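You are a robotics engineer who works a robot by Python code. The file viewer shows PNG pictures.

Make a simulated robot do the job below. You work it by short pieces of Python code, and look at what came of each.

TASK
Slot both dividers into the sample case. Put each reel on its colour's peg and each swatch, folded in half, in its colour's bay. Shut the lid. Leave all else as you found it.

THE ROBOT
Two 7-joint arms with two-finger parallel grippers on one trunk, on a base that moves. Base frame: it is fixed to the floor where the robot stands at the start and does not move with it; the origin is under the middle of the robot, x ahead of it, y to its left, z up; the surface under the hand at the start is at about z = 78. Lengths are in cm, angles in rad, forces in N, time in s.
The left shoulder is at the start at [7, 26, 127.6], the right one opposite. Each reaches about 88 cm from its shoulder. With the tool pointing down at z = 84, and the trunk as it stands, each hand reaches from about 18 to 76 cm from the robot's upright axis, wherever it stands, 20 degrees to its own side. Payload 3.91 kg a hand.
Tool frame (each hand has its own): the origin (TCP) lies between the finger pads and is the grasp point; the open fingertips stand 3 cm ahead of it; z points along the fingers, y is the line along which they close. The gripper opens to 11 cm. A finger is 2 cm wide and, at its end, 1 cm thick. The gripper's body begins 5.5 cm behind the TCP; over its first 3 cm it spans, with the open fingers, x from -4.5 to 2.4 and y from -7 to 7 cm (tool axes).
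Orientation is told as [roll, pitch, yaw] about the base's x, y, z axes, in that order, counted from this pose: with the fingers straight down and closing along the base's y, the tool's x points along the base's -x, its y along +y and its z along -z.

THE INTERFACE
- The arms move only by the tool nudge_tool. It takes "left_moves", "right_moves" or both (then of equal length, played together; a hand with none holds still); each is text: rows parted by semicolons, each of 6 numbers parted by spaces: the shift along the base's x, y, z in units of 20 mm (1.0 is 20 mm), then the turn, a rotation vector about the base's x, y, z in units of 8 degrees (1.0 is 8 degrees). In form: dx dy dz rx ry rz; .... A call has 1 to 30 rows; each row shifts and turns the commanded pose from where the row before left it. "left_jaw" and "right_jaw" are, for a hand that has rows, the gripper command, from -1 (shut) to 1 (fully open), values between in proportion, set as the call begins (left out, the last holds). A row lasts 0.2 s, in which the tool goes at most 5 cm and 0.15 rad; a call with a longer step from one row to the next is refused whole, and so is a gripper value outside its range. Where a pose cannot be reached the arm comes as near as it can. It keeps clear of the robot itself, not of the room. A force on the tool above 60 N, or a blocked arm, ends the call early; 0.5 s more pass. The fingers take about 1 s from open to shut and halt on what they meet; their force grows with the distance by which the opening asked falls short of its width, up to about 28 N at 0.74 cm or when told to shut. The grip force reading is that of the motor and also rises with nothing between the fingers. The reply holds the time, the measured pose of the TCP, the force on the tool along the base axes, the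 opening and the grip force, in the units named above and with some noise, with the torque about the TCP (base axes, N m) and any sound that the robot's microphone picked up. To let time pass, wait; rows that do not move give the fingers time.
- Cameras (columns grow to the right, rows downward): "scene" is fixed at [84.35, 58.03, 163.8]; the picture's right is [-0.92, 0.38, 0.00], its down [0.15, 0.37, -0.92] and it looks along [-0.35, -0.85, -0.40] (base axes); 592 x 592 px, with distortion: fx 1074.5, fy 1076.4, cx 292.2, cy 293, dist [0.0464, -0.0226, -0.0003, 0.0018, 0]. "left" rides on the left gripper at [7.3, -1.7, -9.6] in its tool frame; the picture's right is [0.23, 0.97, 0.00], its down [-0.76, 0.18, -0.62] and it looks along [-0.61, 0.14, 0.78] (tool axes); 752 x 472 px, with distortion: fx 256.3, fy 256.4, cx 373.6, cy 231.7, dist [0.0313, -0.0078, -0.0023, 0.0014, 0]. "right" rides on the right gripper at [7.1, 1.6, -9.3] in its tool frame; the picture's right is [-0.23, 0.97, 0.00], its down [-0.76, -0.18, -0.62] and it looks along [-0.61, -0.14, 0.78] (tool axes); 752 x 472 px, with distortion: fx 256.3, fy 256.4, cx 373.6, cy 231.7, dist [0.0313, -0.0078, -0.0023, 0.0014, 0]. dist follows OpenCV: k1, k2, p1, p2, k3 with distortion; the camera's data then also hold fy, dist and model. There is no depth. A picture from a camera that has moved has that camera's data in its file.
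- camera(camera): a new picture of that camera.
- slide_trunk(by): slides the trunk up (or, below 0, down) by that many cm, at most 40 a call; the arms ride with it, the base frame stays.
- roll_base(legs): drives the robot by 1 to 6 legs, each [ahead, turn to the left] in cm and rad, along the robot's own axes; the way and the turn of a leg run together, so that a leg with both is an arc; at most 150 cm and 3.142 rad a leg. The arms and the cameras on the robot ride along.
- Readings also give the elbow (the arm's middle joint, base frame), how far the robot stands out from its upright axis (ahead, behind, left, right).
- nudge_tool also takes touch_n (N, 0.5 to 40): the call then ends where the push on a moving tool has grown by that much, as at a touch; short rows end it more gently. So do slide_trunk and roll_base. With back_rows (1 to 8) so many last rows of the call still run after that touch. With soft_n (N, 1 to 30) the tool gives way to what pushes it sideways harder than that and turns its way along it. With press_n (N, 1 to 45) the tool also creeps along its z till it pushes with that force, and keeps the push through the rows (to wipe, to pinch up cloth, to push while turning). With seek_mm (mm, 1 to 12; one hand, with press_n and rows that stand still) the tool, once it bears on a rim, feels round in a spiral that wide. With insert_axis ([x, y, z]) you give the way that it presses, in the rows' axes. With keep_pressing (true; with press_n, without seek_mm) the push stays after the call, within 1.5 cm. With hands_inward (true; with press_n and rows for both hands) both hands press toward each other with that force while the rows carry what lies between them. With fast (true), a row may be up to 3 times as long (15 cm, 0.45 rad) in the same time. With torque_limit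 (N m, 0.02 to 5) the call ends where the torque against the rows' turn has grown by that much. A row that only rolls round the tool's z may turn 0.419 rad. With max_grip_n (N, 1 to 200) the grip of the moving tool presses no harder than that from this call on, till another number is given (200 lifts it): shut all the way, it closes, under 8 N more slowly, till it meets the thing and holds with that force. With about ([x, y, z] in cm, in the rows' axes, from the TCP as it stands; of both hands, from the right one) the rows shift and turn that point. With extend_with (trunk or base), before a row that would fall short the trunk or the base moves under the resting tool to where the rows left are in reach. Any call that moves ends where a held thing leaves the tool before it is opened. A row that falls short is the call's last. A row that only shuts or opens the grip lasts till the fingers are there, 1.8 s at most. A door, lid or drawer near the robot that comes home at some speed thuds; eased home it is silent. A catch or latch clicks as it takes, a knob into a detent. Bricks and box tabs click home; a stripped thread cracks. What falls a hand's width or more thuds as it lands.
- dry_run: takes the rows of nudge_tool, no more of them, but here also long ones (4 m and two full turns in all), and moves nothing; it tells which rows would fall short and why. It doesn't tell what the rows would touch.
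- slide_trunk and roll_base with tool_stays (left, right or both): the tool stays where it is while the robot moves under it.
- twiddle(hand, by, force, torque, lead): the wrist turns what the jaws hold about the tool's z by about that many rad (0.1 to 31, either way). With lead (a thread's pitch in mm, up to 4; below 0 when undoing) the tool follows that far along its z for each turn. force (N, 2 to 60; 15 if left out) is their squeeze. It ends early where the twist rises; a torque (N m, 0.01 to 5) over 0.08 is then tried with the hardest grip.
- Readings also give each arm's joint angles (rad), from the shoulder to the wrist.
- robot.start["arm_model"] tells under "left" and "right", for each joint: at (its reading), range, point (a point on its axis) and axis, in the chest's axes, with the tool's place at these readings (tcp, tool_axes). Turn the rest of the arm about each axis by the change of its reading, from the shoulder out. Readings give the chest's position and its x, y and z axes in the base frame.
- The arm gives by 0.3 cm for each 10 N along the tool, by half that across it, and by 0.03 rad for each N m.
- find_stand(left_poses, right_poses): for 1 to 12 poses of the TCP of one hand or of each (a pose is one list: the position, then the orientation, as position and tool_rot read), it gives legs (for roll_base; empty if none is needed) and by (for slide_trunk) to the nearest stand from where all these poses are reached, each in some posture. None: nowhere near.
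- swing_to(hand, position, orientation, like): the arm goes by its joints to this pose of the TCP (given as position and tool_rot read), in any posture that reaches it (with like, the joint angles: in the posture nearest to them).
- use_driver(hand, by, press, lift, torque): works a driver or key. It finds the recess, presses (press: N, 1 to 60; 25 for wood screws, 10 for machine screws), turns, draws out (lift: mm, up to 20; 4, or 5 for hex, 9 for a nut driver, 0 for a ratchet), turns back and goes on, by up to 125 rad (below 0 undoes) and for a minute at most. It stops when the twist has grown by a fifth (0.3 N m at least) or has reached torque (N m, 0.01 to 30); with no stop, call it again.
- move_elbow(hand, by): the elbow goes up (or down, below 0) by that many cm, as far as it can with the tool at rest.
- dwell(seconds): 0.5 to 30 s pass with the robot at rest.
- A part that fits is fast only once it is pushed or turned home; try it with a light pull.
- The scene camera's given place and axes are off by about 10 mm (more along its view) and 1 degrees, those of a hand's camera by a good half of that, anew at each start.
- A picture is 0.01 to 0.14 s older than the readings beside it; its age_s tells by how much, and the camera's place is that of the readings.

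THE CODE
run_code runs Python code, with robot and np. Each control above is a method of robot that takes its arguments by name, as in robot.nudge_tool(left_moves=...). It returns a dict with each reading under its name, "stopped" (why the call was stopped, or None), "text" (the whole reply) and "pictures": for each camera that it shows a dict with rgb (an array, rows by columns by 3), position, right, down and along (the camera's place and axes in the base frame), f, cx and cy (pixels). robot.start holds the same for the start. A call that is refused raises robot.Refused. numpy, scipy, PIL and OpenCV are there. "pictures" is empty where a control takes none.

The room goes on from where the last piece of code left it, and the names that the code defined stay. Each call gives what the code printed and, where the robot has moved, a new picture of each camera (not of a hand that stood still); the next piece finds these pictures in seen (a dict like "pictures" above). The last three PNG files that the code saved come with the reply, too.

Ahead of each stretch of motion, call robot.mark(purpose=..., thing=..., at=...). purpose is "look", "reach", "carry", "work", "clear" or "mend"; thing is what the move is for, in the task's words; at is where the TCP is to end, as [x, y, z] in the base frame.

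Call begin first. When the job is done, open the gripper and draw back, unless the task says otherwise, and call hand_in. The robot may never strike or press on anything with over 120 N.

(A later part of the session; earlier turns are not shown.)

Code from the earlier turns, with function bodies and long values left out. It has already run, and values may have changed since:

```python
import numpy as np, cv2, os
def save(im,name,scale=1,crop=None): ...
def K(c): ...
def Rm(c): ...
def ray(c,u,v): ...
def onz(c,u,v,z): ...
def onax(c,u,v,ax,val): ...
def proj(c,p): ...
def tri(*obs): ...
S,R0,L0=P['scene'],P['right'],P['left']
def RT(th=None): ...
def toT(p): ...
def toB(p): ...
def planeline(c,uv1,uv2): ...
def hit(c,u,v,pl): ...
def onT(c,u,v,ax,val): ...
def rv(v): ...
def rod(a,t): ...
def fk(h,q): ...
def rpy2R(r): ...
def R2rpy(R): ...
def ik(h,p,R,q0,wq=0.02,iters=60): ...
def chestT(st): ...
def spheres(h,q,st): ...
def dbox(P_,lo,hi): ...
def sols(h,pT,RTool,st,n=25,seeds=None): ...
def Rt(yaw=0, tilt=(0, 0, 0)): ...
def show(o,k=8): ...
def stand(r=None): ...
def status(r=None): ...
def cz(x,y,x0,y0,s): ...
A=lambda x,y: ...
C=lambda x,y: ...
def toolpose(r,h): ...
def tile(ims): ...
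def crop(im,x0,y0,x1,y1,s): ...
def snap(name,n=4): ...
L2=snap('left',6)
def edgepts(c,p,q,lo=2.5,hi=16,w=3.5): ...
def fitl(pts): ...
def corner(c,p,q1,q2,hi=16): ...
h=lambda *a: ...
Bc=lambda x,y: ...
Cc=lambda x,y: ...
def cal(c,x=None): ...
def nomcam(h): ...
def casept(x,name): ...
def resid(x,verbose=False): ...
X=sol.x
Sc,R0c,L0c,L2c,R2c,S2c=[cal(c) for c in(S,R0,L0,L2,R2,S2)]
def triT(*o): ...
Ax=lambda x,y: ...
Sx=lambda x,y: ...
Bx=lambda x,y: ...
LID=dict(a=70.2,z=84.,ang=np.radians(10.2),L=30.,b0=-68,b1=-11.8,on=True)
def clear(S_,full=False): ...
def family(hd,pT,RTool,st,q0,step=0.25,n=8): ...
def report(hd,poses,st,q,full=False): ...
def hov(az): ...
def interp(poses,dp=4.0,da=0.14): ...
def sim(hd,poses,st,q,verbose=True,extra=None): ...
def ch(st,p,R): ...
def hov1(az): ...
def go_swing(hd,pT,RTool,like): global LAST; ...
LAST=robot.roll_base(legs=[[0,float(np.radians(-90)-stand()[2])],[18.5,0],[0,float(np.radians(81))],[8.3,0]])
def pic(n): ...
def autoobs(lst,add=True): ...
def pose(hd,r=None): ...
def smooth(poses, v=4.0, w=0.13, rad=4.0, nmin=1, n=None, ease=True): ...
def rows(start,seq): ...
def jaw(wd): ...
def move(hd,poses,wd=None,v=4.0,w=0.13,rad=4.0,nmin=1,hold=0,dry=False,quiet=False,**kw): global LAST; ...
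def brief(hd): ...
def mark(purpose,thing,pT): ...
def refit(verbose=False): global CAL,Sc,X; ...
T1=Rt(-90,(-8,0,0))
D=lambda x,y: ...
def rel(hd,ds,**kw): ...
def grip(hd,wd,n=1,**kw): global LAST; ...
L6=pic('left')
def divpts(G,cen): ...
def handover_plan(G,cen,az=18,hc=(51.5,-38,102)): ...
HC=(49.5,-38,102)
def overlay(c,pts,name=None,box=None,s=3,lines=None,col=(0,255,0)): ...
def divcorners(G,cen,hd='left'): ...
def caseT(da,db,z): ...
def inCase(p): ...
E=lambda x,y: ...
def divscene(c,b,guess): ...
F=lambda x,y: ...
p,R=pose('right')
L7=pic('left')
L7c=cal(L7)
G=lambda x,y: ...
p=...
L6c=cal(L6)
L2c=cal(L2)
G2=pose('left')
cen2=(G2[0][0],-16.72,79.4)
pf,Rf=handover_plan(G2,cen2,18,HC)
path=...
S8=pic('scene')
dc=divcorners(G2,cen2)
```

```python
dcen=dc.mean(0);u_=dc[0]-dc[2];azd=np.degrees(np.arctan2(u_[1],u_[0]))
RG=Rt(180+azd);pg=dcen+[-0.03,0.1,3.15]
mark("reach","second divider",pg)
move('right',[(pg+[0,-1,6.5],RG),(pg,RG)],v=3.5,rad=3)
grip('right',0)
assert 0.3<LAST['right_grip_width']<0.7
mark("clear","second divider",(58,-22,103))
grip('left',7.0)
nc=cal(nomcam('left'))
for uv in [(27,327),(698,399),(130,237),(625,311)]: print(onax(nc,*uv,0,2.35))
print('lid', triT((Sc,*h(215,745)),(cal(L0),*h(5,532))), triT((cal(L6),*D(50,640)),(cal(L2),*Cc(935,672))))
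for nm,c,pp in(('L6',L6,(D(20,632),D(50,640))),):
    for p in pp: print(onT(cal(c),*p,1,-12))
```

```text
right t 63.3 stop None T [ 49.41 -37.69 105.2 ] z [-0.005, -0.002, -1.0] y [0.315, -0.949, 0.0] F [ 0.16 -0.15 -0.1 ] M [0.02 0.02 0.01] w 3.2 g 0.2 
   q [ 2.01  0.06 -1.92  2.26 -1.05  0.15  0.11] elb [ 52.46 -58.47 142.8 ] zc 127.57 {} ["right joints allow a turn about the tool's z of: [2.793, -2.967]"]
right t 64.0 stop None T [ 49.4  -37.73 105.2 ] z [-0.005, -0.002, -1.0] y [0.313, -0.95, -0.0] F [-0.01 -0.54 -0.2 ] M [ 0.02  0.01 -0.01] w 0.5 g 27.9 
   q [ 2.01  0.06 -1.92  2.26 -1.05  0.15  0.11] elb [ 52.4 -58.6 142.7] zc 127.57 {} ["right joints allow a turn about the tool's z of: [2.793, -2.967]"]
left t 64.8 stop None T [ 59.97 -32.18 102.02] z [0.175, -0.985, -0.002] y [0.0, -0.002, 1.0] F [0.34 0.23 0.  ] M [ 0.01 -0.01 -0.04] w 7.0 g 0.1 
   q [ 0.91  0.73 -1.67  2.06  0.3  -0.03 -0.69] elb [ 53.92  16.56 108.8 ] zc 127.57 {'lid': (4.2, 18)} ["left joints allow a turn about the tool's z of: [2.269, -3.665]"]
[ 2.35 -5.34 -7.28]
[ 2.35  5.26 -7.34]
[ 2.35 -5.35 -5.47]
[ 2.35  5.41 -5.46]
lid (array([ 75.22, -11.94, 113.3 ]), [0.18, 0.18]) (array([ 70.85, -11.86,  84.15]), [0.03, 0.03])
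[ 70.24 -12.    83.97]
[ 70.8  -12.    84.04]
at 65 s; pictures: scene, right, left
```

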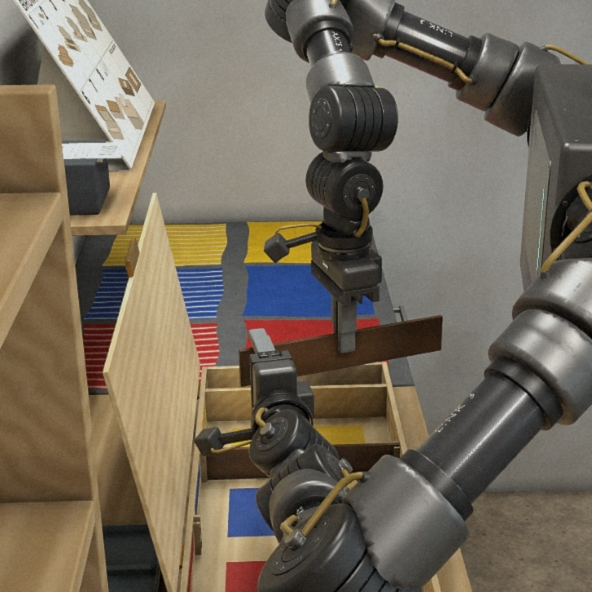

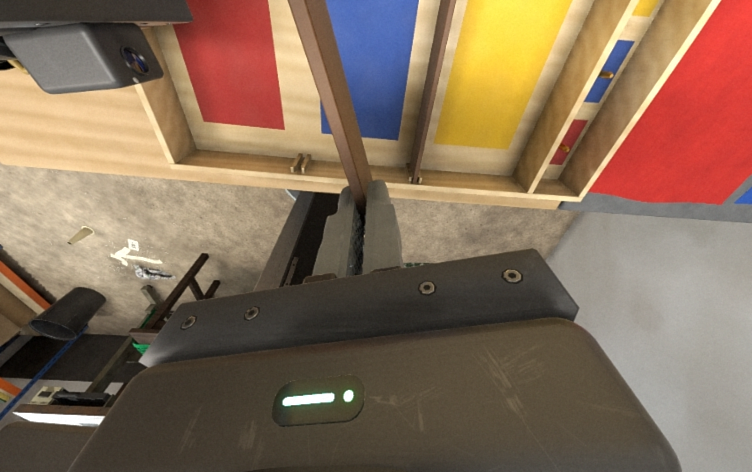

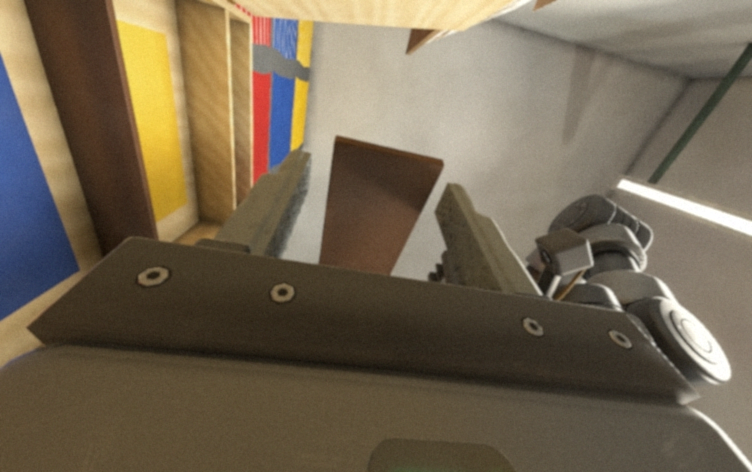

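```python
def spheres(h,q,st):
    p,R,pts,axs=fk(h,q);S_=[]
    for t in np.linspace(0,1,7):S_.append((*(pts[1]*(1-t)+pts[3]*t),6.0))
    for t in np.linspace(0.2,1,5):S_.append((*(pts[3]*(1-t)+pts[4]*t),5.0))
    S_.append((*pts[4],5.8));S_.append((*pts[5],5.5));S_.append((*(p-R[:,2]*14),4.3))
    for y in(-3.2,0,3.2):S_.append((*(p+R@np.array([-0.5 if y else -1.5,y,-8.3])),3.3))
    S_.append((*(p+R@np.array([8.0,-1.9 if h=='left' else 1.9,-10.5])),2.6))
    S_=np.array(S_);Rc,tc=chestT(st);S_[:,:3]=S_[:,:3]@Rc.T+tc;return S_
LID.update(a=70.2,ang=np.radians(9.7))
REEL=dict(red=(93.1,-7.9),blue=(93.1,-17),yellow=(92.9,-26));PEG=dict(red=(46.5,-64.4),blue=(54.9,-64.4),yellow=(63.3,-64.4))
s0=stand()
for hd_,zc in((-45,127.6),(-55,127.6),(-55,135),(-70,132)):
    st=(s0[0],s0[1],np.radians(hd_),zc);print('\n',hd_,zc,toT(toB(ch(st,(7,26,0),np.eye(3))[0])))
    q=[2.0,0.9,-2.1,1.4,-1.0,0.5,1.2]
    for n in REEL:
        r_=REEL[n];g=PEG[n]
        Rc,tc=chestT(st);q,ok=ik('left',Rc.T@(np.array([*r_,105])-tc),Rc.T@Rt(-80),q)
        print(n,end=' ')
        poses=[((*r_,105),Rt(-80)),((*r_,83.2),Rt(-80)),((r_[0]-5,r_[1],119),Rt(-80)),((68,-40,119),Rt(-95)),((*g,96),Rt(-90)),((*g,83.6),Rt(-90))]
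        sim('left',poses,st,q,True)
```

```text
-45 127.6 [ 38.82 -13.1  127.6 ]
red [93.1 -7.9 83.2] ok [ 1.55  1.14 -2.42  1.13 -0.74  0.32  1.1 ] elb [ 75.02  -1.88 124.81] {'wall': (1.4, 17), 'lid': (5.2, 8)}
[ 88.1  -7.9 119. ] FAIL [ 2.57  1.21 -2.55  1.49 -1.45  0.28  1.11] elb [ 70.7    4.33 138.71] {'wall': (3.6, 17)}
[ 68 -40 119] FAIL [ 2.42  0.6  -2.23  2.03 -1.16  0.55  2.01] elb [ 68.76 -15.78 150.81] {}
[ 46.5 -64.4  96. ] ok [ 1.8  -0.22 -2.15  1.48 -0.96  0.28  2.5 ] elb [ 56.52 -45.96 134.34] {}
[ 46.5 -64.4  83.6] ok [ 1.54 -0.29 -2.31  1.26 -0.86  0.18  2.41] elb [ 54.83 -47.36 124.6 ] {'case': (4.7, 17)}
worst {'wall': (1.4, 17, 0), 'lid': (5.2, 8, 0), 'unit': (7.0, 6, 1), 'case': (4.7, 17, 4)}
blue [ 93.1 -17.   83.2] ok [ 1.52  0.99 -2.35  1.12 -0.79  0.29  1.23] elb [ 76.25  -7.52 124.27] {'wall': (1.4, 17), 'lid': (2.9, 8)}
[ 88.1 -17.  119. ] FAIL [ 2.54  1.03 -2.55  1.55 -1.45  0.43  1.28] elb [ 71.03  -0.58 143.39] {'wall': (6.1, 17)}
[ 68 -40 119] FAIL [ 2.4   0.61 -2.19  2.02 -1.2   0.55  2.01] elb [ 69.2  -15.74 150.23] {}
[ 54.9 -64.4  96. ] ok [ 1.78 -0.1  -2.18  1.37 -0.98  0.32  2.29] elb [ 60.49 -43.65 133.63] {}
[ 54.9 -64.4  83.6] ok [ 1.53 -0.17 -2.31  1.15 -0.87  0.24  2.21] elb [ 58.73 -45.19 123.99] {'case': (4.7, 17)}
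worst {'wall': (1.4, 17, 0), 'lid': (2.9, 8, 0), 'wshelf': (7.7, 17, 3), 'case': (4.7, 17, 4)}
yellow [ 92.9 -26.   83.2] ok [ 1.49  0.81 -2.29  1.03 -0.84  0.32  1.33] elb [ 76.53 -14.32 123.27] {'wall': (1.6, 17), 'lid': (2.5, 8)}
[ 87.9 -26.  119. ] ok [ 2.41  0.85 -2.46  1.46 -1.44  0.53  1.36] elb [ 71.8   -7.66 145.65] {'wall': (6.6, 17)}
[ 68 -40 119] ok [ 2.35  0.63 -2.11  2.02 -1.28  0.53  1.99] elb [ 70.13 -15.73 148.93] {}
[ 63.3 -64.4  96. ] ok [ 1.74 -0.02 -2.2   1.18 -1.03  0.39  2.04] elb [ 63.02 -41.98 132.06] {'lid': (3.8, 17)}
[ 63.3 -64.4  83.6] ok [ 1.49 -0.1  -2.32  0.93 -0.9   0.34  1.97] elb [ 60.77 -43.61 122.44] {'case': (4.7, 15), 'lid': (1.7, 17)}
worst {'wall': (1.6, 17, 0), 'lid': (1.7, 17, 4), 'wshelf': (5.1, 17, 3), 'case': (4.7, 15, 4)}

 -55 127.6 [ 40.79 -17.36 127.6 ]
red [93.1 -7.9 83.2] ok [ 0.26  1.4  -0.7   1.11 -1.11  0.04  0.76] elb [ 73.63   0.3  120.18] {'wall': (1.4, 17), 'lid': (5.5, 8)}
[ 88.1  -7.9 119. ] ok [ 0.24  2.16 -0.49  1.62 -1.34  0.56  1.03] elb [ 66.06   2.89 147.51] {'wall': (6.4, 17)}
[ 68 -40 119] ok [-0.42  2.46  0.5   2.2  -0.96  0.55  2.1 ] elb [ 67.85 -16.54 154.25] {}
[ 46.5 -64.4  96. ] FAIL [-1.13  2.55  1.02  2.32 -0.85 -0.15  2.58] elb [ 73.85 -31.26 140.08] {}
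[ 46.5 -64.4  83.6] FAIL [-1.13  2.55  0.85  2.3  -0.77 -0.2   2.46] elb [ 74.08 -31.13 139.62] {}
worst {'wall': (1.4, 17, 0), 'lid': (5.5, 8, 0)}
blue [ 93.1 -17.   83.2] FAIL [-1.13  2.01 -0.02  1.38 -0.42  0.39  1.49] elb [ 78.   -10.79 131.68] {'wall': (1.7, 17), 'lid': (6.7, 9)}
[ 88.1 -17.  119. ] ok [-0.1   2.39 -0.47  1.74 -0.82  0.71  1.42] elb [ 65.97  -6.41 153.86] {'wall': (6.4, 17)}
[ 68 -40 119] ok [-0.37  2.55  0.37  2.2  -0.82  0.56  2.11] elb [ 65.66 -17.34 156.31] {}
[ 54.9 -64.4  96. ] FAIL [-1.13  2.55  0.88  2.05 -0.77  0.09  2.35] elb [ 74.04 -31.15 139.69] {'lid': (6.4, 17)}
[ 54.9 -64.4  83.6] FAIL [-1.13  2.55  0.76  2.15 -0.72 -0.14  2.31] elb [ 74.21 -31.02 139.37] {'lid': (5.5, 17)}
worst {'wall': (1.4, 17, 0), 'lid': (5.5, 17, 4), 'wshelf': (7.7, 17, 3)}
yellow [ 92.9 -26.   83.2] FAIL [-1.13  2.11  0.14  1.4  -0.59  0.44  1.54] elb [ 78.26 -14.4  133.17] {'wall': (2.1, 17)}
[ 87.9 -26.  119. ] FAIL [-0.28  2.3  -0.03  1.68 -1.09  0.65  1.5 ] elb [ 69.71  -9.3  150.89] {'wall': (6.6, 17)}
[ 68 -40 119] ok [-0.4   2.49  0.45  2.2  -0.91  0.56  2.1 ] elb [ 67.03 -16.8  155.06] {}
[ 63.3 -64.4  96. ] FAIL [-1.13  2.55  0.81  1.9  -0.77  0.14  2.21] elb [ 74.14 -31.08 139.5 ] {'wshelf': (4.2, 13), 'lid': (1.1, 17)}
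[ 63.3 -64.4  83.6] FAIL [-1.13  2.55  0.69  2.   -0.71 -0.05  2.21] elb [ 74.3  -30.93 139.22] {'wshelf': (5.7, 12), 'lid': (0.8, 17)}
worst {'wall': (1.6, 17, 0), 'lid': (-0.0, 17, 4), 'wshelf': (3.6, 13, 4)}

 -55 135 [ 40.79 -17.36 135.  ]
red [93.1 -7.9 83.2] ok [ 1.04  1.29 -2.09  1.01 -0.56  0.34  1.09] elb [ 75.99  -5.46 126.99] {'wall': (1.4, 17), 'lid': (5.1, 8)}
[ 88.1  -7.9 119. ] ok [ 0.45  1.95 -0.58  1.65 -1.44  0.33  1.05] elb [ 68.46   5.7  147.15] {'unit': (7.5, 6), 'wall': (6.4, 17)}
[ 68 -40 119] ok [-0.64  2.38  0.58  2.25 -0.99  0.33  2.14] elb [ 72.12 -18.77 156.43] {}
[ 46.5 -64.4  96. ] FAIL [-1.13  2.55  0.92  2.31 -0.81 -0.22  2.47] elb [ 73.99 -31.19 147.19] {}
[ 46.5 -64.4  83.6] FAIL [-1.13  2.55  0.72  2.24 -0.65 -0.18  2.37] elb [ 74.25 -30.97 146.7 ] {}
worst {'wall': (1.4, 17, 0), 'lid': (5.1, 8, 0), 'unit': (7.1, 6, 1)}
blue [ 93.1 -17.   83.2] ok [ 1.06  1.18 -1.92  1.02 -0.74  0.23  1.1 ] elb [ 76.8   -9.53 125.7 ] {'wall': (1.4, 17), 'lid': (3.9, 8)}
[ 88.1 -17.  119. ] FAIL [ 2.45  1.32 -2.55  1.49 -1.45  0.22  1.22] elb [ 75.68  -4.02 142.05] {'wall': (2.6, 17)}
[ 68 -40 119] FAIL [ 2.39  0.85 -2.35  2.25 -1.17  0.33  2.13] elb [ 74.23 -17.96 153.03] {}
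[ 54.9 -64.4  96. ] ok [ 1.67  0.1  -2.27  1.51 -0.89  0.14  2.38] elb [ 63.76 -47.52 136.71] {}
[ 54.9 -64.4  83.6] ok [ 1.41  0.02 -2.37  1.21 -0.76  0.1   2.26] elb [ 60.84 -48.48 126.67] {'case': (4.7, 17)}
worst {'wall': (1.4, 17, 0), 'lid': (3.9, 8, 0), 'wshelf': (7.1, 6, 3), 'case': (4.7, 17, 4)}
yellow [ 92.9 -26.   83.2] ok [ 1.09  1.03 -1.83  0.94 -0.87  0.17  1.14] elb [ 77.12 -15.32 124.05] {'wall': (1.6, 17), 'lid': (3.5, 8)}
[ 87.9 -26.  119. ] FAIL [ 2.49  1.2  -2.55  1.64 -1.45  0.29  1.44] elb [ 75.67  -6.83 145.81] {'wall': (6.1, 17)}
[ 68 -40 119] FAIL [ 2.37  0.86 -2.31  2.25 -1.2   0.32  2.13] elb [ 74.56 -17.87 152.41] {}
[ 63.3 -64.4  96. ] ok [ 1.65  0.2  -2.29  1.36 -0.89  0.22  2.16] elb [ 66.8  -44.98 136.08] {'wshelf': (6.8, 6), 'lid': (3.8, 17)}
[ 63.3 -64.4  83.6] ok [ 1.39  0.11 -2.37  1.04 -0.76  0.21  2.06] elb [ 63.47 -46.42 125.98] {'case': (4.7, 17), 'lid': (1.7, 17)}
worst {'wall': (1.6, 17, 0), 'lid': (1.7, 17, 4), 'wshelf': (5.1, 17, 3), 'case': (4.7, 17, 4)}

 -70 132 [ 42.31 -24.22 132.  ]
red [93.1 -7.9 83.2] ok [ 1.08  1.58 -2.53  1.16 -0.13  0.41  1.33] elb [ 77.92 -11.24 129.11] {'wall': (1.4, 17), 'lid': (5.2, 9)}
[ 88.1  -7.9 119. ] ok [ 0.86  2.27 -1.14  1.63 -1.39  0.42  0.89] elb [ 65.81   1.32 147.5 ] {'wall': (6.4, 17)}
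[ 68 -40 119] ok [-0.09  2.05  0.26  2.44 -1.28  0.42  2.16] elb [ 75.05 -17.2  149.96] {}
[ 46.5 -64.4  96. ] FAIL [-1.13  2.55  0.71  2.17 -0.69 -0.03  2.63] elb [ 71.13 -46.02 143.65] {'wshelf': (2.7, 6)}
[ 46.5 -64.4  83.6] FAIL [-1.13  2.55  0.58  2.21 -0.63 -0.18  2.56] elb [ 71.35 -45.88 143.37] {'wshelf': (2.7, 6)}
worst {'wall': (1.4, 17, 0), 'lid': (5.2, 9, 0), 'wshelf': (2.7, 6, 3)}
blue [ 93.1 -17.   83.2] ok [ 1.07  1.55 -2.22  1.24 -0.45  0.29  1.27] elb [ 78.53 -13.16 128.78] {'wall': (1.4, 17), 'lid': (5.7, 9)}
[ 88.1 -17.  119. ] ok [ 0.77  2.15 -0.92  1.73 -1.44  0.39  1.14] elb [ 69.36  -1.93 146.71] {'wall': (6.4, 17)}
[ 68 -40 119] ok [-0.09  2.06  0.26  2.44 -1.27  0.42  2.16] elb [ 74.98 -17.2  150.1 ] {}
[ 54.9 -64.4  96. ] FAIL [-1.13  2.55  0.6   2.05 -0.67  0.02  2.51] elb [ 71.32 -45.9  143.41] {'wshelf': (2.7, 6)}
[ 54.9 -64.4  83.6] FAIL [-1.13  2.55  0.49  2.09 -0.6  -0.12  2.47] elb [ 71.52 -45.75 143.18] {'wshelf': (2.7, 6), 'lid': (7.3, 17)}
worst {'wall': (1.4, 17, 0), 'lid': (5.7, 9, 0), 'wshelf': (2.6, 6, 4)}
yellow [ 92.9 -26.   83.2] ok [ 0.83  1.46 -1.72  1.23 -0.7   0.18  1.26] elb [ 79.1  -16.31 126.69] {'wall': (1.6, 17), 'lid': (5.4, 8)}
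[ 87.9 -26.  119. ] ok [ 0.52  2.04 -0.61  1.77 -1.44  0.39  1.36] elb [ 72.93  -7.19 146.72] {'wall': (6.6, 17)}
[ 68 -40 119] ok [-0.08  2.07  0.24  2.44 -1.25  0.42  2.16] elb [ 74.75 -17.2  150.5 ] {}
[ 63.3 -64.4  96. ] FAIL [-1.13  2.55  0.48  1.88 -0.62  0.11  2.37] elb [ 71.55 -45.73 143.16] {'wshelf': (2.6, 6), 'lid': (2.8, 17)}
[ 63.3 -64.4  83.6] FAIL [-1.13  2.55  0.27  1.94 -0.37  0.    2.33] elb [ 71.94 -45.37 142.8 ] {'wshelf': (2.7, 6), 'lid': (0.8, 17)}
worst {'wall': (1.6, 17, 0), 'lid': (0.8, 17, 4), 'wshelf': (2.6, 6, 3)}
at 65 s; pictures: none, as the robot has not moved
```

```python
p,R=pose('left')
RW=Rt(-50,(0,-12,0))
path=[(p-R[:,2]*7,R),((61,-13,110),Rf(0.62)),((67,-5,118),rv([0,0,0.35])@Rf(0.25)),((72,-1,121),RW)]
q=sim('left',[pose('left')]+smooth([pose('left')]+path),stand(),LAST['left_joint angles'],False);print(q)
r_=robot.dry_run(left_moves=';'.join(rows(pose('left'),smooth([pose('left')]+path))));print(r_['text'])
if r_['every row is in reach']:
    mark("clear","second divider",(72,-1,121))
    move('left',path)
    RS=Rt(180+np.degrees(X[2]));ps=caseT(-0.1,8.04,90.4)
    mark("carry","second divider",ps-[0,0,6.2])
    move('right',[(ps+[0,0,4],RS),(ps,RS)],v=3.5,rad=3)
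    R9=pic('right');S9=pic('scene');save(S9['rgb'],'a.png',6,(185,440,420,570));save(R9['rgb'],'b.png',4,(230,0,530,280))
```

```text
worst {'lid': (4.6, 18, 0)}
[ 2.59  0.61 -2.55  1.96 -0.97  0.43  2.01]
every row is in reach
at 65 s; pictures: scene
```

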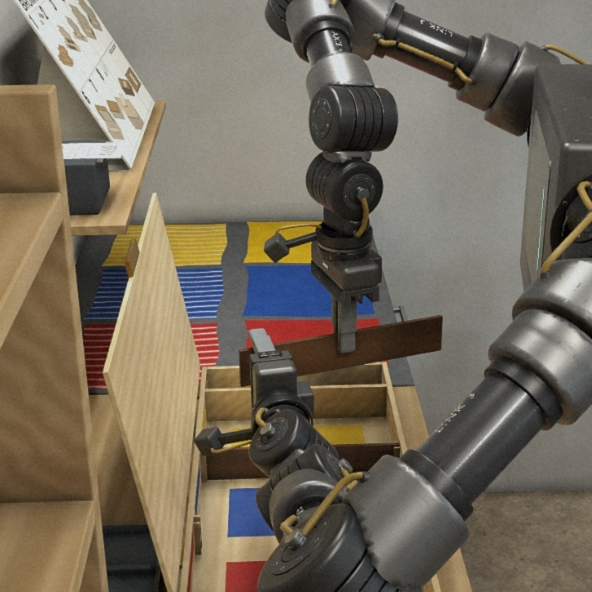

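```python
mark("clear","second divider",(72,-1,121))
move('left',path)
RS=Rt(180+np.degrees(X[2]));ps=caseT(-0.1,8.04,90.4)
mark("carry","second divider",ps-[0,0,6.2])
move('right',[(ps+[0,0,4],RS),(ps,RS)],v=3.5,rad=3)
R9=pic('right');S9=pic('scene');save(S9['rgb'],'a.png',6,(185,440,420,570));save(R9['rgb'],'b.png',4,(230,0,530,280))
```

```text
left t 69.8 stop None T [ 72.    -1.03 120.96] z [0.209, -0.002, -0.978] y [0.751, 0.641, 0.159] F [-0.11  0.28  0.4 ] M [-0.04  0.   -0.01] w 7.0 g 0.0 
   q [ 2.42  0.74 -2.19  1.93 -1.29  0.36  1.95] elb [ 51.31  17.82 148.5 ] zc 127.5 {} ["left joints allow a turn about the tool's z of: [4.887, -1.047]"]
right t 71.8 stop None T [ 54.94 -28.37  90.41] z [0.004, -0.005, -1.0] y [-0.007, -1.0, 0.005] F [ 0.01 -0.32  0.  ] M [0.04 0.01 0.01] w 0.5 g 27.6 
   q [ 1.67 -0.23 -2.1   1.73 -1.01  0.01  0.21] elb [ 55.55 -48.22 129.5 ] zc 127.51 {'lid': (7.5, 18)} ["right joints allow a turn about the tool's z of: [2.793, -3.316]"]
at 72 s; pictures: scene, right, left, a.png, b.png
```

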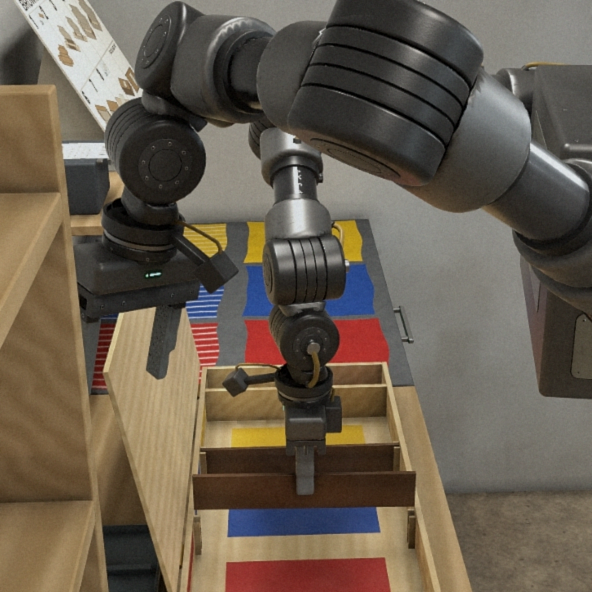

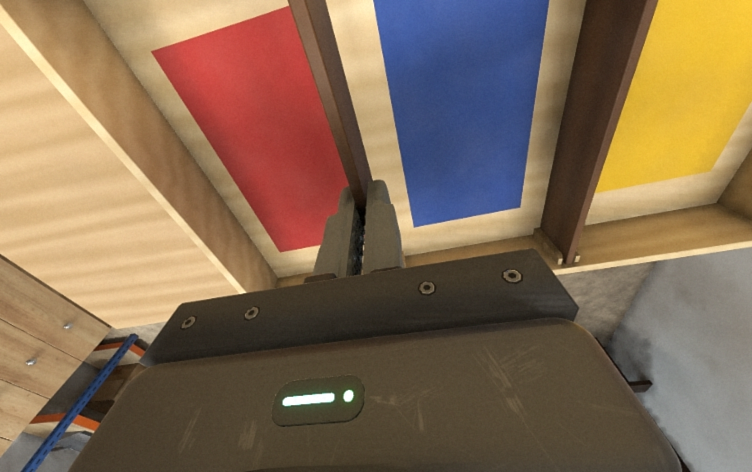

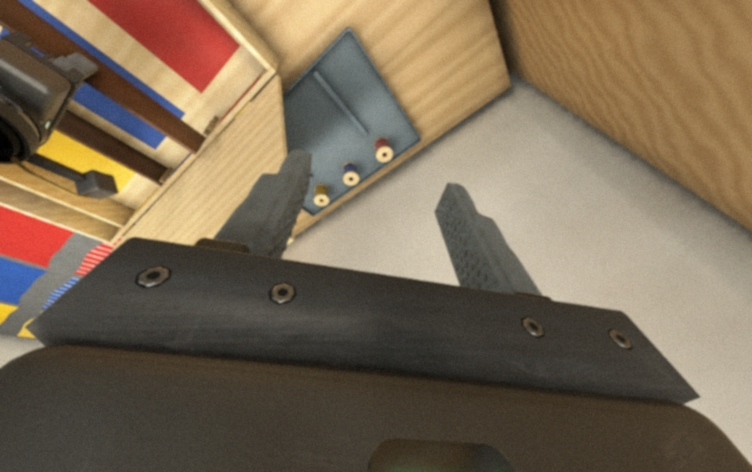

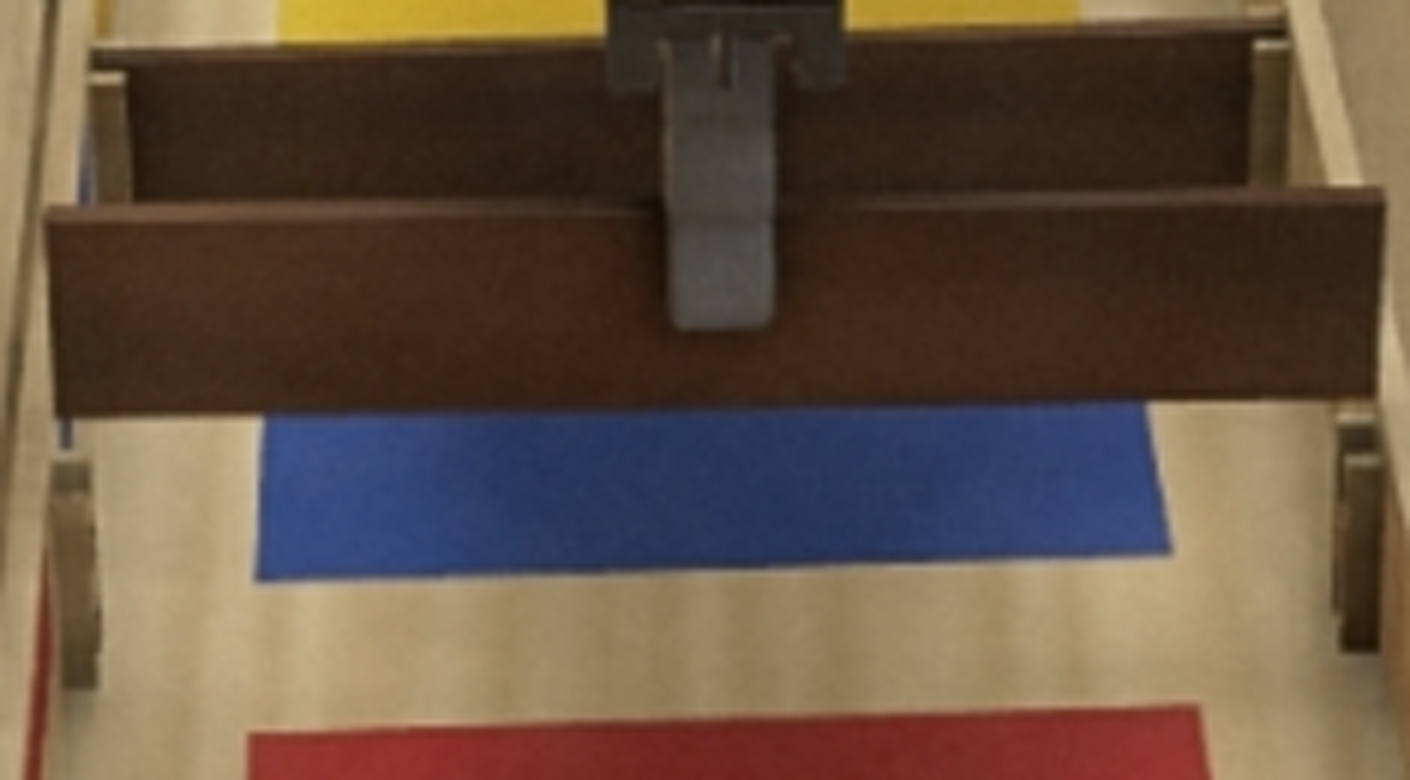

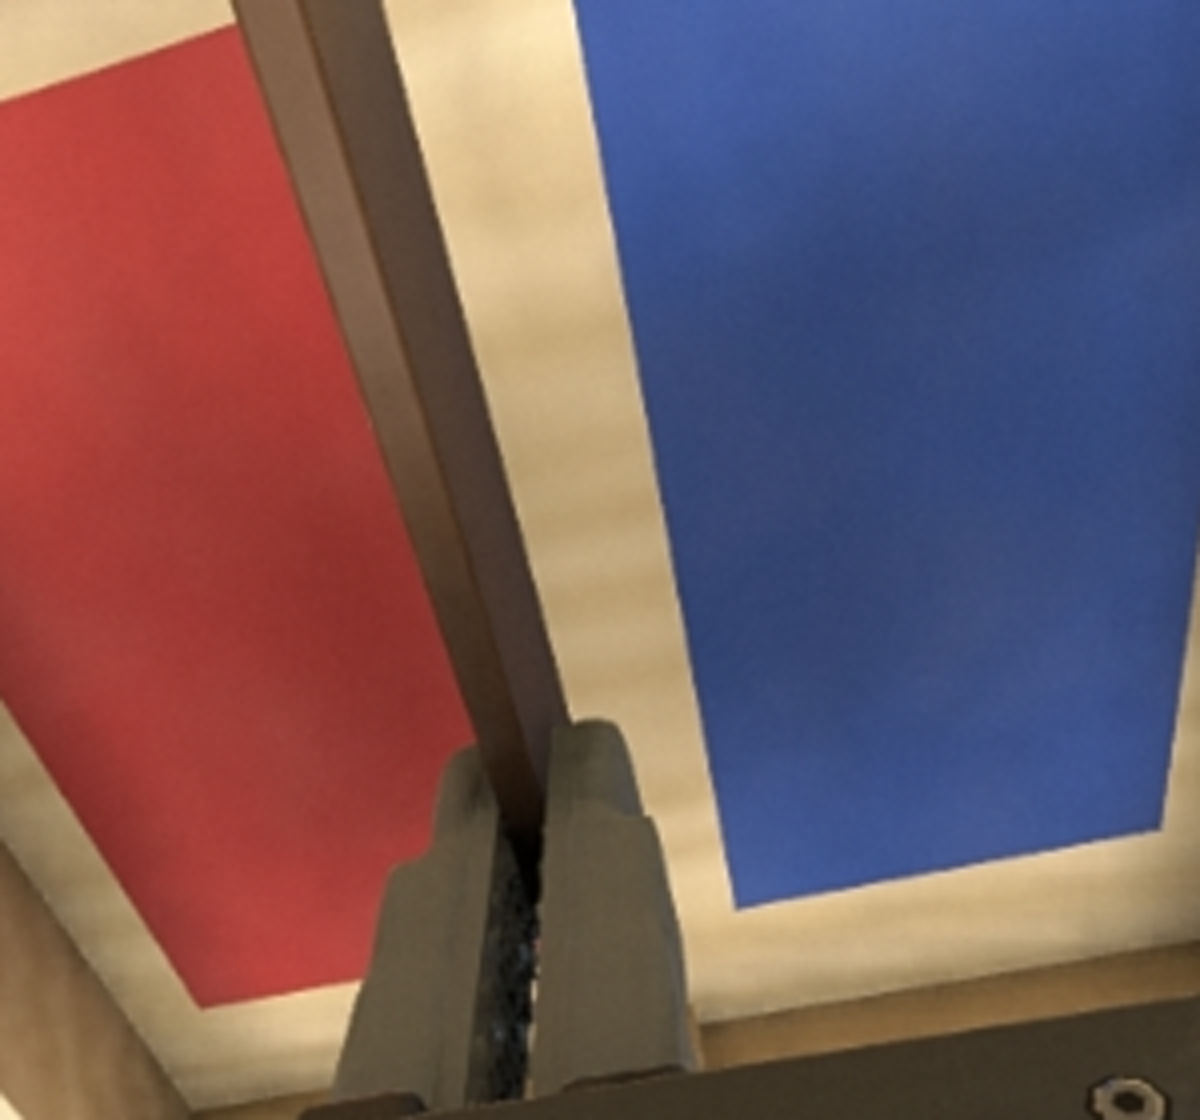

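```python
E=lambda x,y:cz(x,y,185,440,6)
q_=dict(BF=E(57,416),BN=E(1377,398),TF=E(47,220),TN=E(1385,200))
BF=inCase(onT(Sc,*corner(S9,q_['BF'],q_['BN'],q_['TF'],12),1,-28.15));BN=inCase(onT(Sc,*corner(S9,q_['BN'],q_['BF'],q_['TN'],12),1,-28.15));print(BF,BN)
for p in [(66,1023),(1132,992)]: print('guide foot',inCase(onT(Sc,*Sx(*p),2,78.45)))
da=-(BF[0]+BN[0])/2;pit=np.arctan2(BF[2]-BN[2],BF[0]-BN[0]);print(da,np.degrees(pit))
assert abs(da)<0.5 and abs(pit)<0.03
mark("work","second divider",caseT(-0.1,8.04,84.1))
p,R=pose('right');R2_=rv([0,pit*0.8,0])@R;da2=da+pit*0.8*5.7
move('right',[(p+[da2,0,-0.5],R2_),(p+[da2,0,-6.6],R2_)],v=0.6,rad=0.3,touch_n=8)
S10=pic('scene');save(S10['rgb'],'a.png',6,(185,440,420,570))
```

```text
[13.81  8.37 84.89] [-13.91   8.27  84.24]
guide foot [13.59  8.87 78.45]
guide foot [-13.55   8.92  78.45]
0.048773266896916745 1.333285091059143
right t 75.3 stop stopped in row 13 (right hand): the force on the tool changed by as much as was asked; the commanded pose now lies on the row's line, as far along as the tool got T [ 55.12 -28.35  84.3 ] z [-0.014, -0.005, -1.0] y [-0.005, -1.0, 0.005] F [-0.53 -0.3   0.7 ] M [ 0.01 -0.09  0.01] w 0.5 g 28.1 
   q [ 1.48 -0.22 -2.1   1.58 -1.06 -0.08  0.07] elb [ 55.34 -48.51 122.6 ] zc 127.61 {'case': (5.4, 15), 'lid': (6.1, 18)} ["right joints allow a turn about the tool's z of: [2.967, -3.316]", "stopped in row 13 (right hand): the force on the tool changed by as much as was asked; the commanded pose now lies on the row's line, as far along as the tool got"]
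at 75 s; pictures: scene, right, a.png
```

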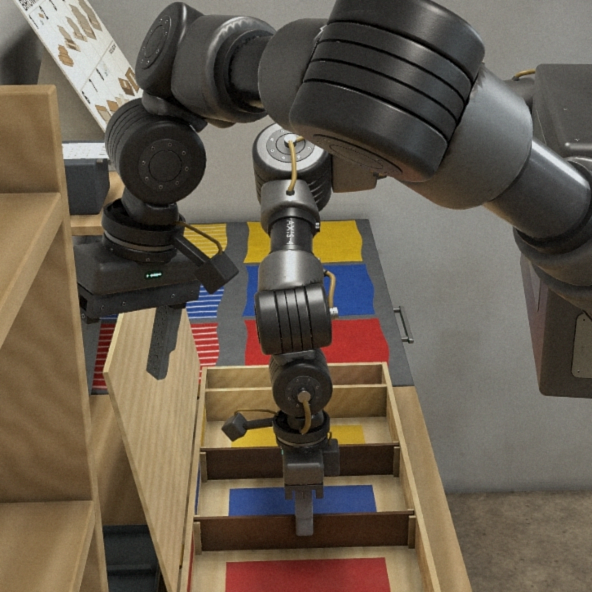

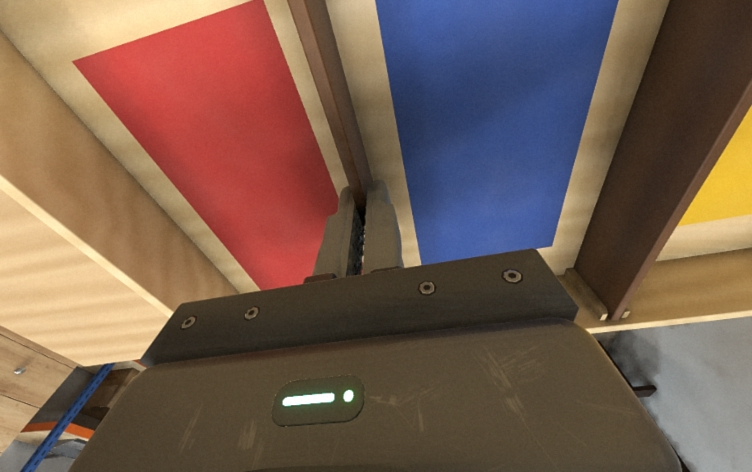

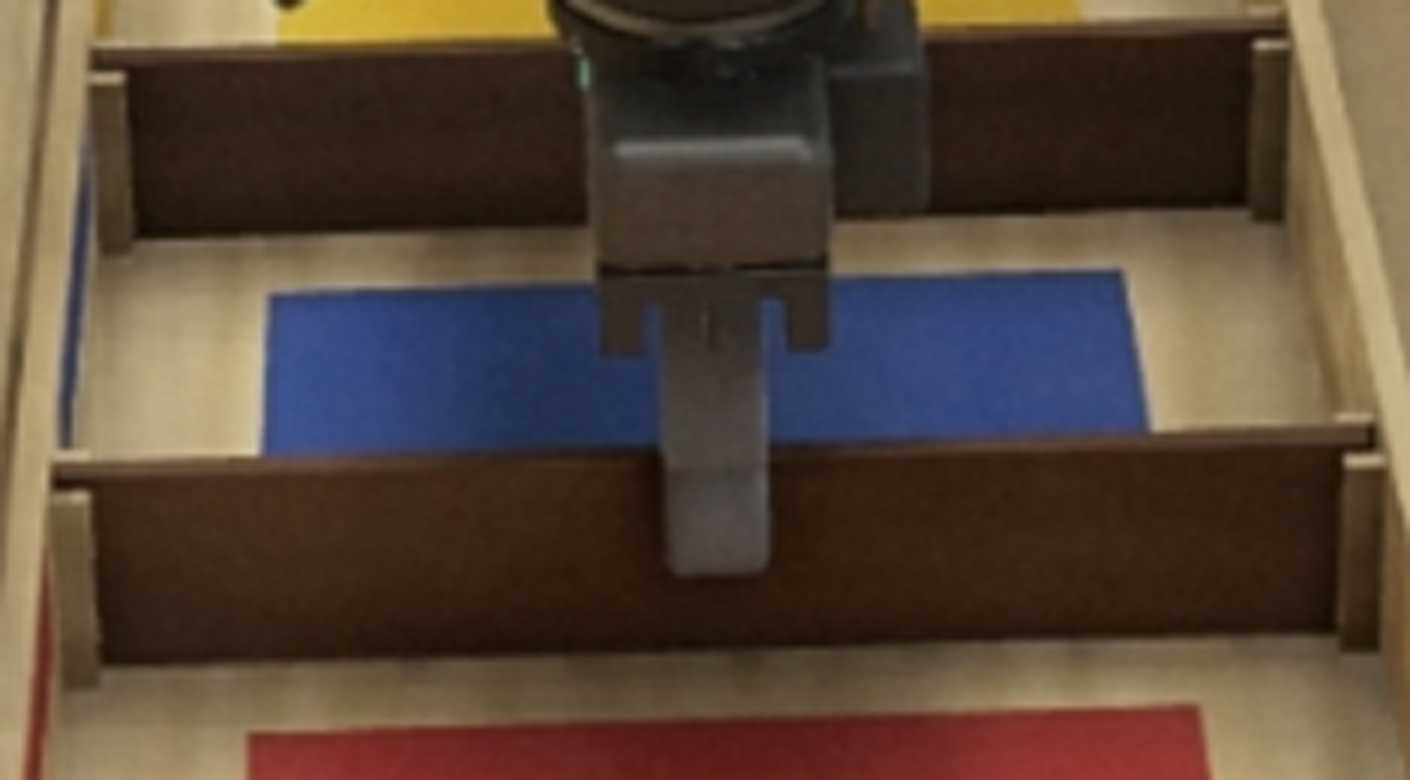

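```python
for p in [(100,664),(1338,634)]: print(inCase(onT(Sc,*E(*p),1,-28.15)))
mark("clear","second divider",(49,-68,110))
grip('right',3.2)
p,R=pose('right')
move('right',[(p+[0,0,8],R),((54,-50,103),Rt(180)),((49,-68,110),Rt(180))],v=4.5,rad=6)
R11=pic('right');S11=pic('scene');save(R11['rgb'],'a.png',2)
```

```text
[13.16  8.37 78.66]
[-13.2    8.27  78.39]
right t 76.1 stop None T [ 55.04 -28.43  84.28] z [-0.014, -0.005, -1.0] y [-0.007, -1.0, 0.005] F [ 0.13 -0.06 -0.1 ] M [0.01 0.01 0.  ] w 3.2 g 0.0 
   q [ 1.48 -0.22 -2.1   1.58 -1.06 -0.09  0.07] elb [ 55.37 -48.61 122.6 ] zc 127.63 {'case': (5.4, 15), 'lid': (6.1, 18)} ["right joints allow a turn about the tool's z of: [2.967, -3.316]"]
right t 79.2 stop None T [ 49.   -67.96 110.03] z [-0.002, 0.005, -1.0] y [-0.004, -1.0, -0.005] F [ 0.04 -0.09  0.1 ] M [-0.    0.01  0.02] w 3.2 g 0.0 
   q [ 2.22  0.95 -2.11  2.3  -1.33  0.28 -0.45] elb [ 33.24 -85.47 141.  ] zc 127.58 {} ["right joints allow a turn about the tool's z of: [3.316, -2.443]"]
at 79 s; pictures: scene, right, a.png
```

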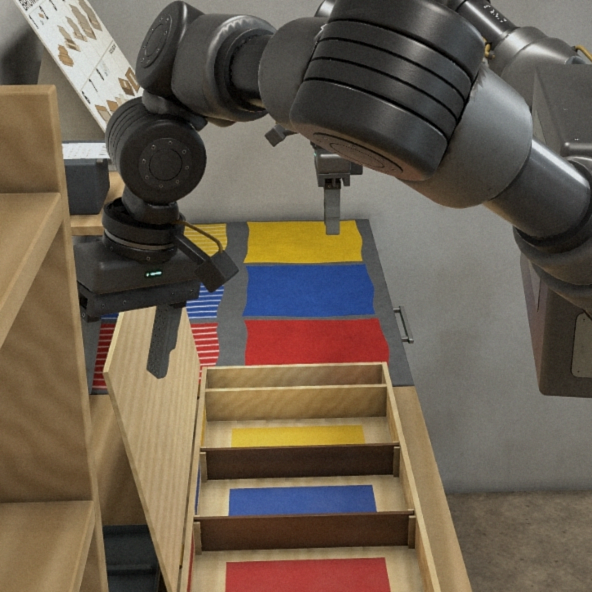

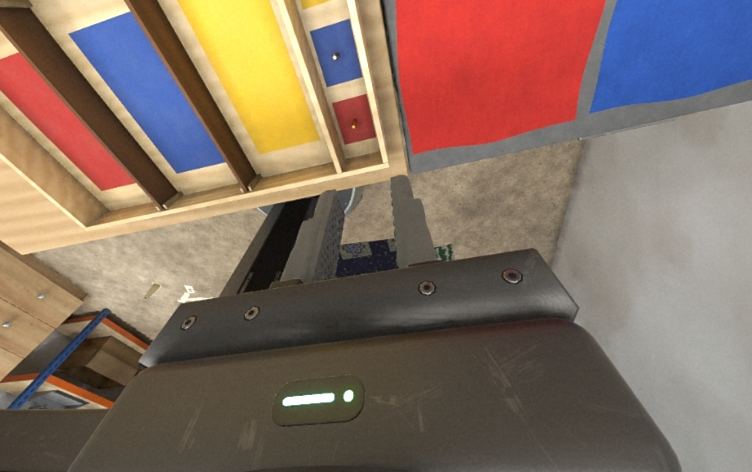

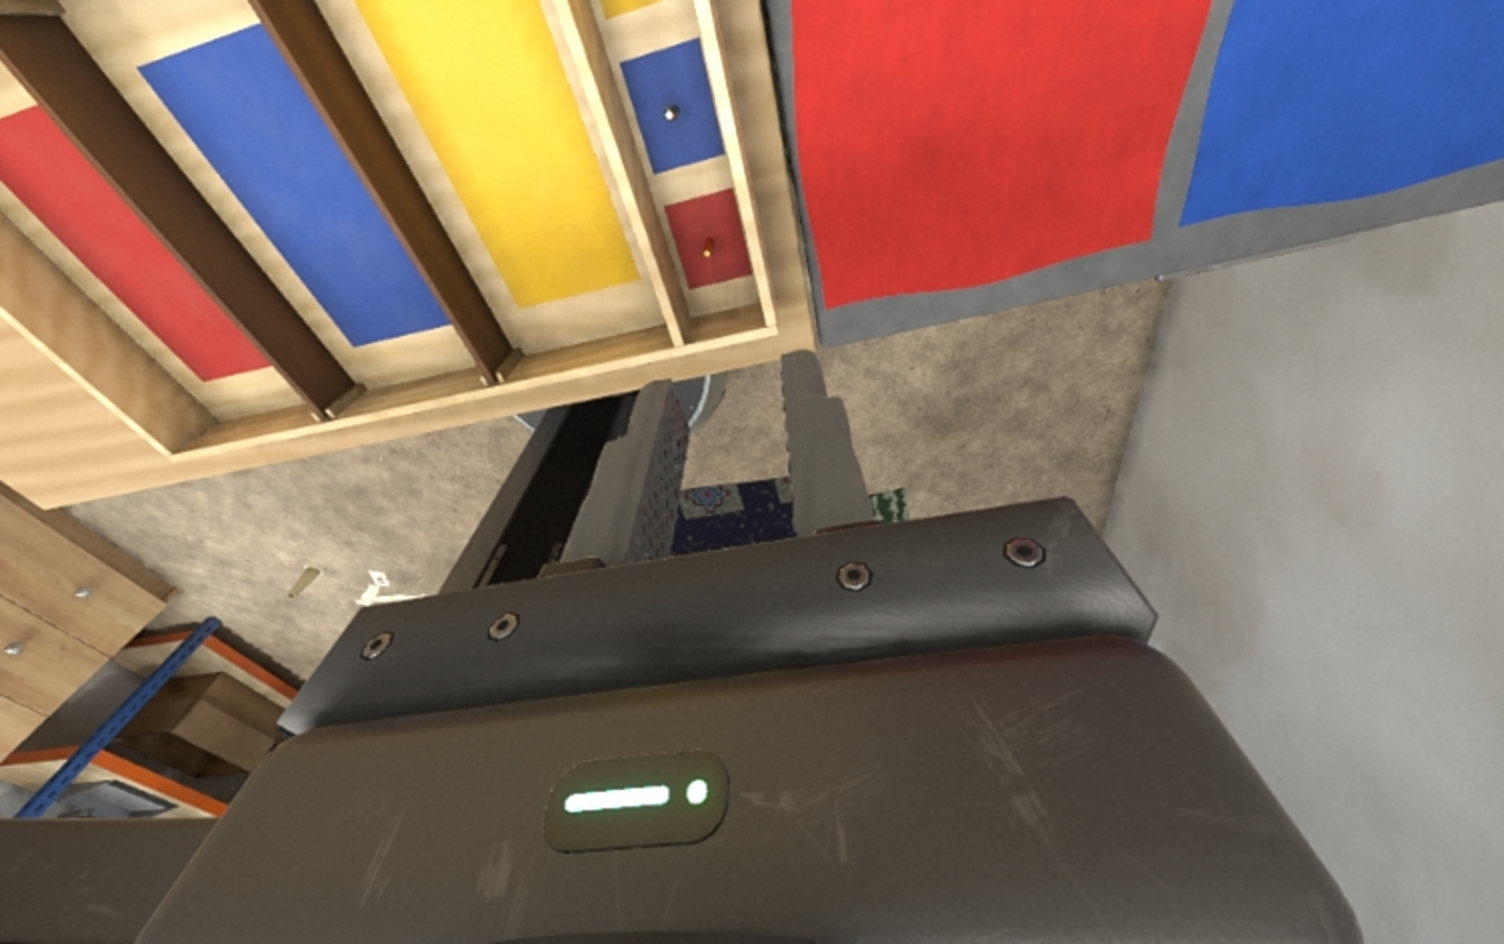

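```python
L9=pic('left');L9c=cal(L9);L7c=cal(L7);L2c=cal(L2);L0c=cal(L0)
save(L9['rgb'],'a.png',8,(290,120,420,230))
def Rtilt(yaw,tau): # tau>0: wrist leans toward the camera side (tool +x)
    return Rt(yaw)@rv([0,-np.radians(tau),0])
print(Rtilt(-90,10)[:,2])
s0=stand();st=(s0[0],s0[1],np.radians(-42),s0[3])
q0=np.array(LAST['left_joint angles']);p,R,_,_=fk('left',q0);ps=ch(st,p,R);print(ps[0])
q=q0
for n in('yellow','blue','red'):
    r_=REEL[n];g=PEG[n];print(n)
    Rp=Rtilt(-60,10);Rg=Rtilt(-90,10);Rmid=Rt(-85,(0,-28,0))
    poses=[ps,((85,r_[1]-3,118),Rt(-70,(0,-25,0))),((91,r_[1],100),Rp),((*r_,83.2),Rp),((91,r_[1],100),Rp),((85,r_[1]-3,119),Rt(-70,(0,-25,0))),((70,r_[1]*0.4-25,120),Rt(-90,(-20,-18,0))),((g[0]*.5+30,-58,102),Rt(-90,(-15,0,0))),((*g,90),Rg),((*g,83.6),Rg)]
    q=sim('left',poses,st,q,True);q=sim('left',[poses[-1],poses[-2],poses[-3],poses[-4]],st,q,False);ps=poses[-4]
```

```text
[ 0.   -0.17 -0.98]
[ 76.79 -35.29 120.93]
yellow
[ 85 -29 118] ok [ 2.41  0.81 -2.35  1.92 -1.33  0.04  2.03] elb [ 70.39  -6.21 146.69] {'lid': (8.0, 15)}
[ 91 -26 100] ok [ 1.98  0.96 -2.38  1.49 -0.95  0.23  1.8 ] elb [ 74.63  -4.72 134.91] {'wall': (4.4, 17), 'lid': (6.5, 18)}
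[ 92.9 -26.   83.2] ok [ 1.53  0.83 -2.37  1.16 -0.6   0.24  1.76] elb [ 75.86 -10.23 124.31] {'wall': (2.5, 17), 'lid': (2.0, 8)}
[ 91 -26 100] ok [ 1.98  0.96 -2.38  1.49 -0.95  0.23  1.8 ] elb [ 74.63  -4.74 134.95] {'wall': (4.4, 17), 'lid': (6.5, 18)}
[ 85 -29 119] ok [ 2.42  0.8  -2.34  1.91 -1.34  0.06  2.02] elb [ 70.1   -6.13 147.14] {}
[ 70.  -35.4 120. ] ok [ 2.49  0.83 -2.14  2.37 -1.15  0.06  2.2 ] elb [ 69.01  -4.47 148.3 ] {}
[ 61.65 -58.   102.  ] ok [ 1.89  0.24 -2.1   1.75 -0.87  0.06  2.25] elb [ 69.15 -31.15 137.78] {'lid': (6.4, 17)}
[ 63.3 -64.4  90. ] ok [ 1.63 -0.   -2.22  1.22 -0.81  0.19  2.06] elb [ 64.53 -39.1  127.99] {'lid': (2.8, 17)}
[ 63.3 -64.4  83.6] ok [ 1.5  -0.04 -2.27  1.08 -0.74  0.17  2.  ] elb [ 63.23 -39.92 122.95] {'case': (4.7, 15), 'lid': (1.7, 17)}
worst {'lid': (1.7, 17, 8), 'wall': (2.5, 17, 2), 'case': (4.7, 15, 8)}
worst {'case': (7.9, 15, 0), 'lid': (2.2, 17, 0)}
blue
[ 85 -20 118] ok [ 2.56  1.05 -2.39  2.03 -1.45 -0.02  1.89] elb [ 69.24   2.94 143.42] {'lid': (8.0, 15)}
[ 91 -17 100] ok [ 2.1   1.16 -2.45  1.54 -1.01  0.21  1.63] elb [ 72.54   2.69 134.05] {'wall': (4.4, 17), 'lid': (6.8, 18)}
[ 93.1 -17.   83.2] ok [ 1.57  1.   -2.43  1.22 -0.56  0.25  1.64] elb [ 75.08  -3.74 125.11] {'wall': (2.3, 17), 'lid': (3.0, 9)}
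[ 91 -17 100] ok [ 2.11  1.16 -2.47  1.54 -1.    0.21  1.63] elb [ 72.53   2.64 134.18] {'wall': (4.4, 17), 'lid': (6.8, 18)}
[ 85 -20 119] ok [ 2.59  1.04 -2.41  2.02 -1.45  0.01  1.89] elb [ 68.87   2.91 144.16] {}
[ 70.  -31.8 120. ] ok [ 2.57  0.93 -2.19  2.43 -1.18  0.08  2.17] elb [ 68.41  -0.49 147.36] {}
[ 57.45 -58.   102.  ] ok [ 1.91  0.18 -2.1   1.84 -0.86  0.02  2.38] elb [ 67.64 -32.95 138.66] {}
[ 54.9 -64.4  90. ] ok [ 1.65 -0.09 -2.2   1.4  -0.82  0.07  2.27] elb [ 62.11 -41.23 128.89] {}
[ 54.9 -64.4  83.6] ok [ 1.52 -0.12 -2.26  1.27 -0.75  0.04  2.21] elb [ 61.04 -41.87 123.85] {'case': (4.7, 17)}
worst {'lid': (3.0, 9, 2), 'wall': (2.3, 17, 2), 'case': (4.7, 17, 8)}
worst {'case': (7.9, 17, 0)}
red
[ 85.  -10.9 118. ] FAIL [ 2.72  1.22 -2.55  1.98 -1.45 -0.06  1.68] elb [ 67.63   8.52 139.92] {'unit': (5.0, 6), 'lid': (7.5, 15)}
[ 91.   -7.9 100. ] FAIL [ 2.26  1.34 -2.55  1.5  -1.11  0.2   1.39] elb [ 69.53   8.91 132.12] {'unit': (4.2, 6), 'wall': (4.4, 17)}
[93.1 -7.9 83.2] ok [ 1.6   1.15 -2.52  1.21 -0.5   0.31  1.51] elb [ 73.49   1.65 125.51] {'wall': (2.3, 17), 'lid': (6.7, 9)}
[ 91.   -7.9 100. ] ok [ 2.26  1.35 -2.53  1.5  -1.12  0.2   1.39] elb [ 69.52   8.93 132.03] {'unit': (4.2, 6), 'wall': (4.4, 17)}
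[ 85.  -10.9 119. ] FAIL [ 2.73  1.2  -2.55  1.97 -1.45 -0.04  1.67] elb [ 67.51   8.28 140.57] {'unit': (5.3, 6)}
[ 70.   -28.16 120.  ] FAIL [ 2.74  0.99 -2.37  2.49 -1.13  0.1   2.11] elb [ 66.49   3.66 147.4 ] {}
[ 53.25 -58.   102.  ] ok [ 1.98  0.08 -2.16  1.91 -0.77 -0.    2.53] elb [ 64.7  -35.41 140.94] {}
[ 46.5 -64.4  90. ] ok [ 1.7  -0.24 -2.24  1.51 -0.77  0.03  2.51] elb [ 57.31 -44.48 130.48] {}
[ 46.5 -64.4  83.6] ok [ 1.56 -0.27 -2.33  1.39 -0.71 -0.01  2.45] elb [ 56.4  -45.03 125.21] {'case': (4.7, 17)}
worst {'unit': (2.4, 6, 4), 'lid': (4.7, 15, 1), 'wall': (2.3, 17, 2), 'case': (4.7, 17, 8)}
worst {'case': (7.9, 17, 0)}
at 79 s; pictures: a.png
```

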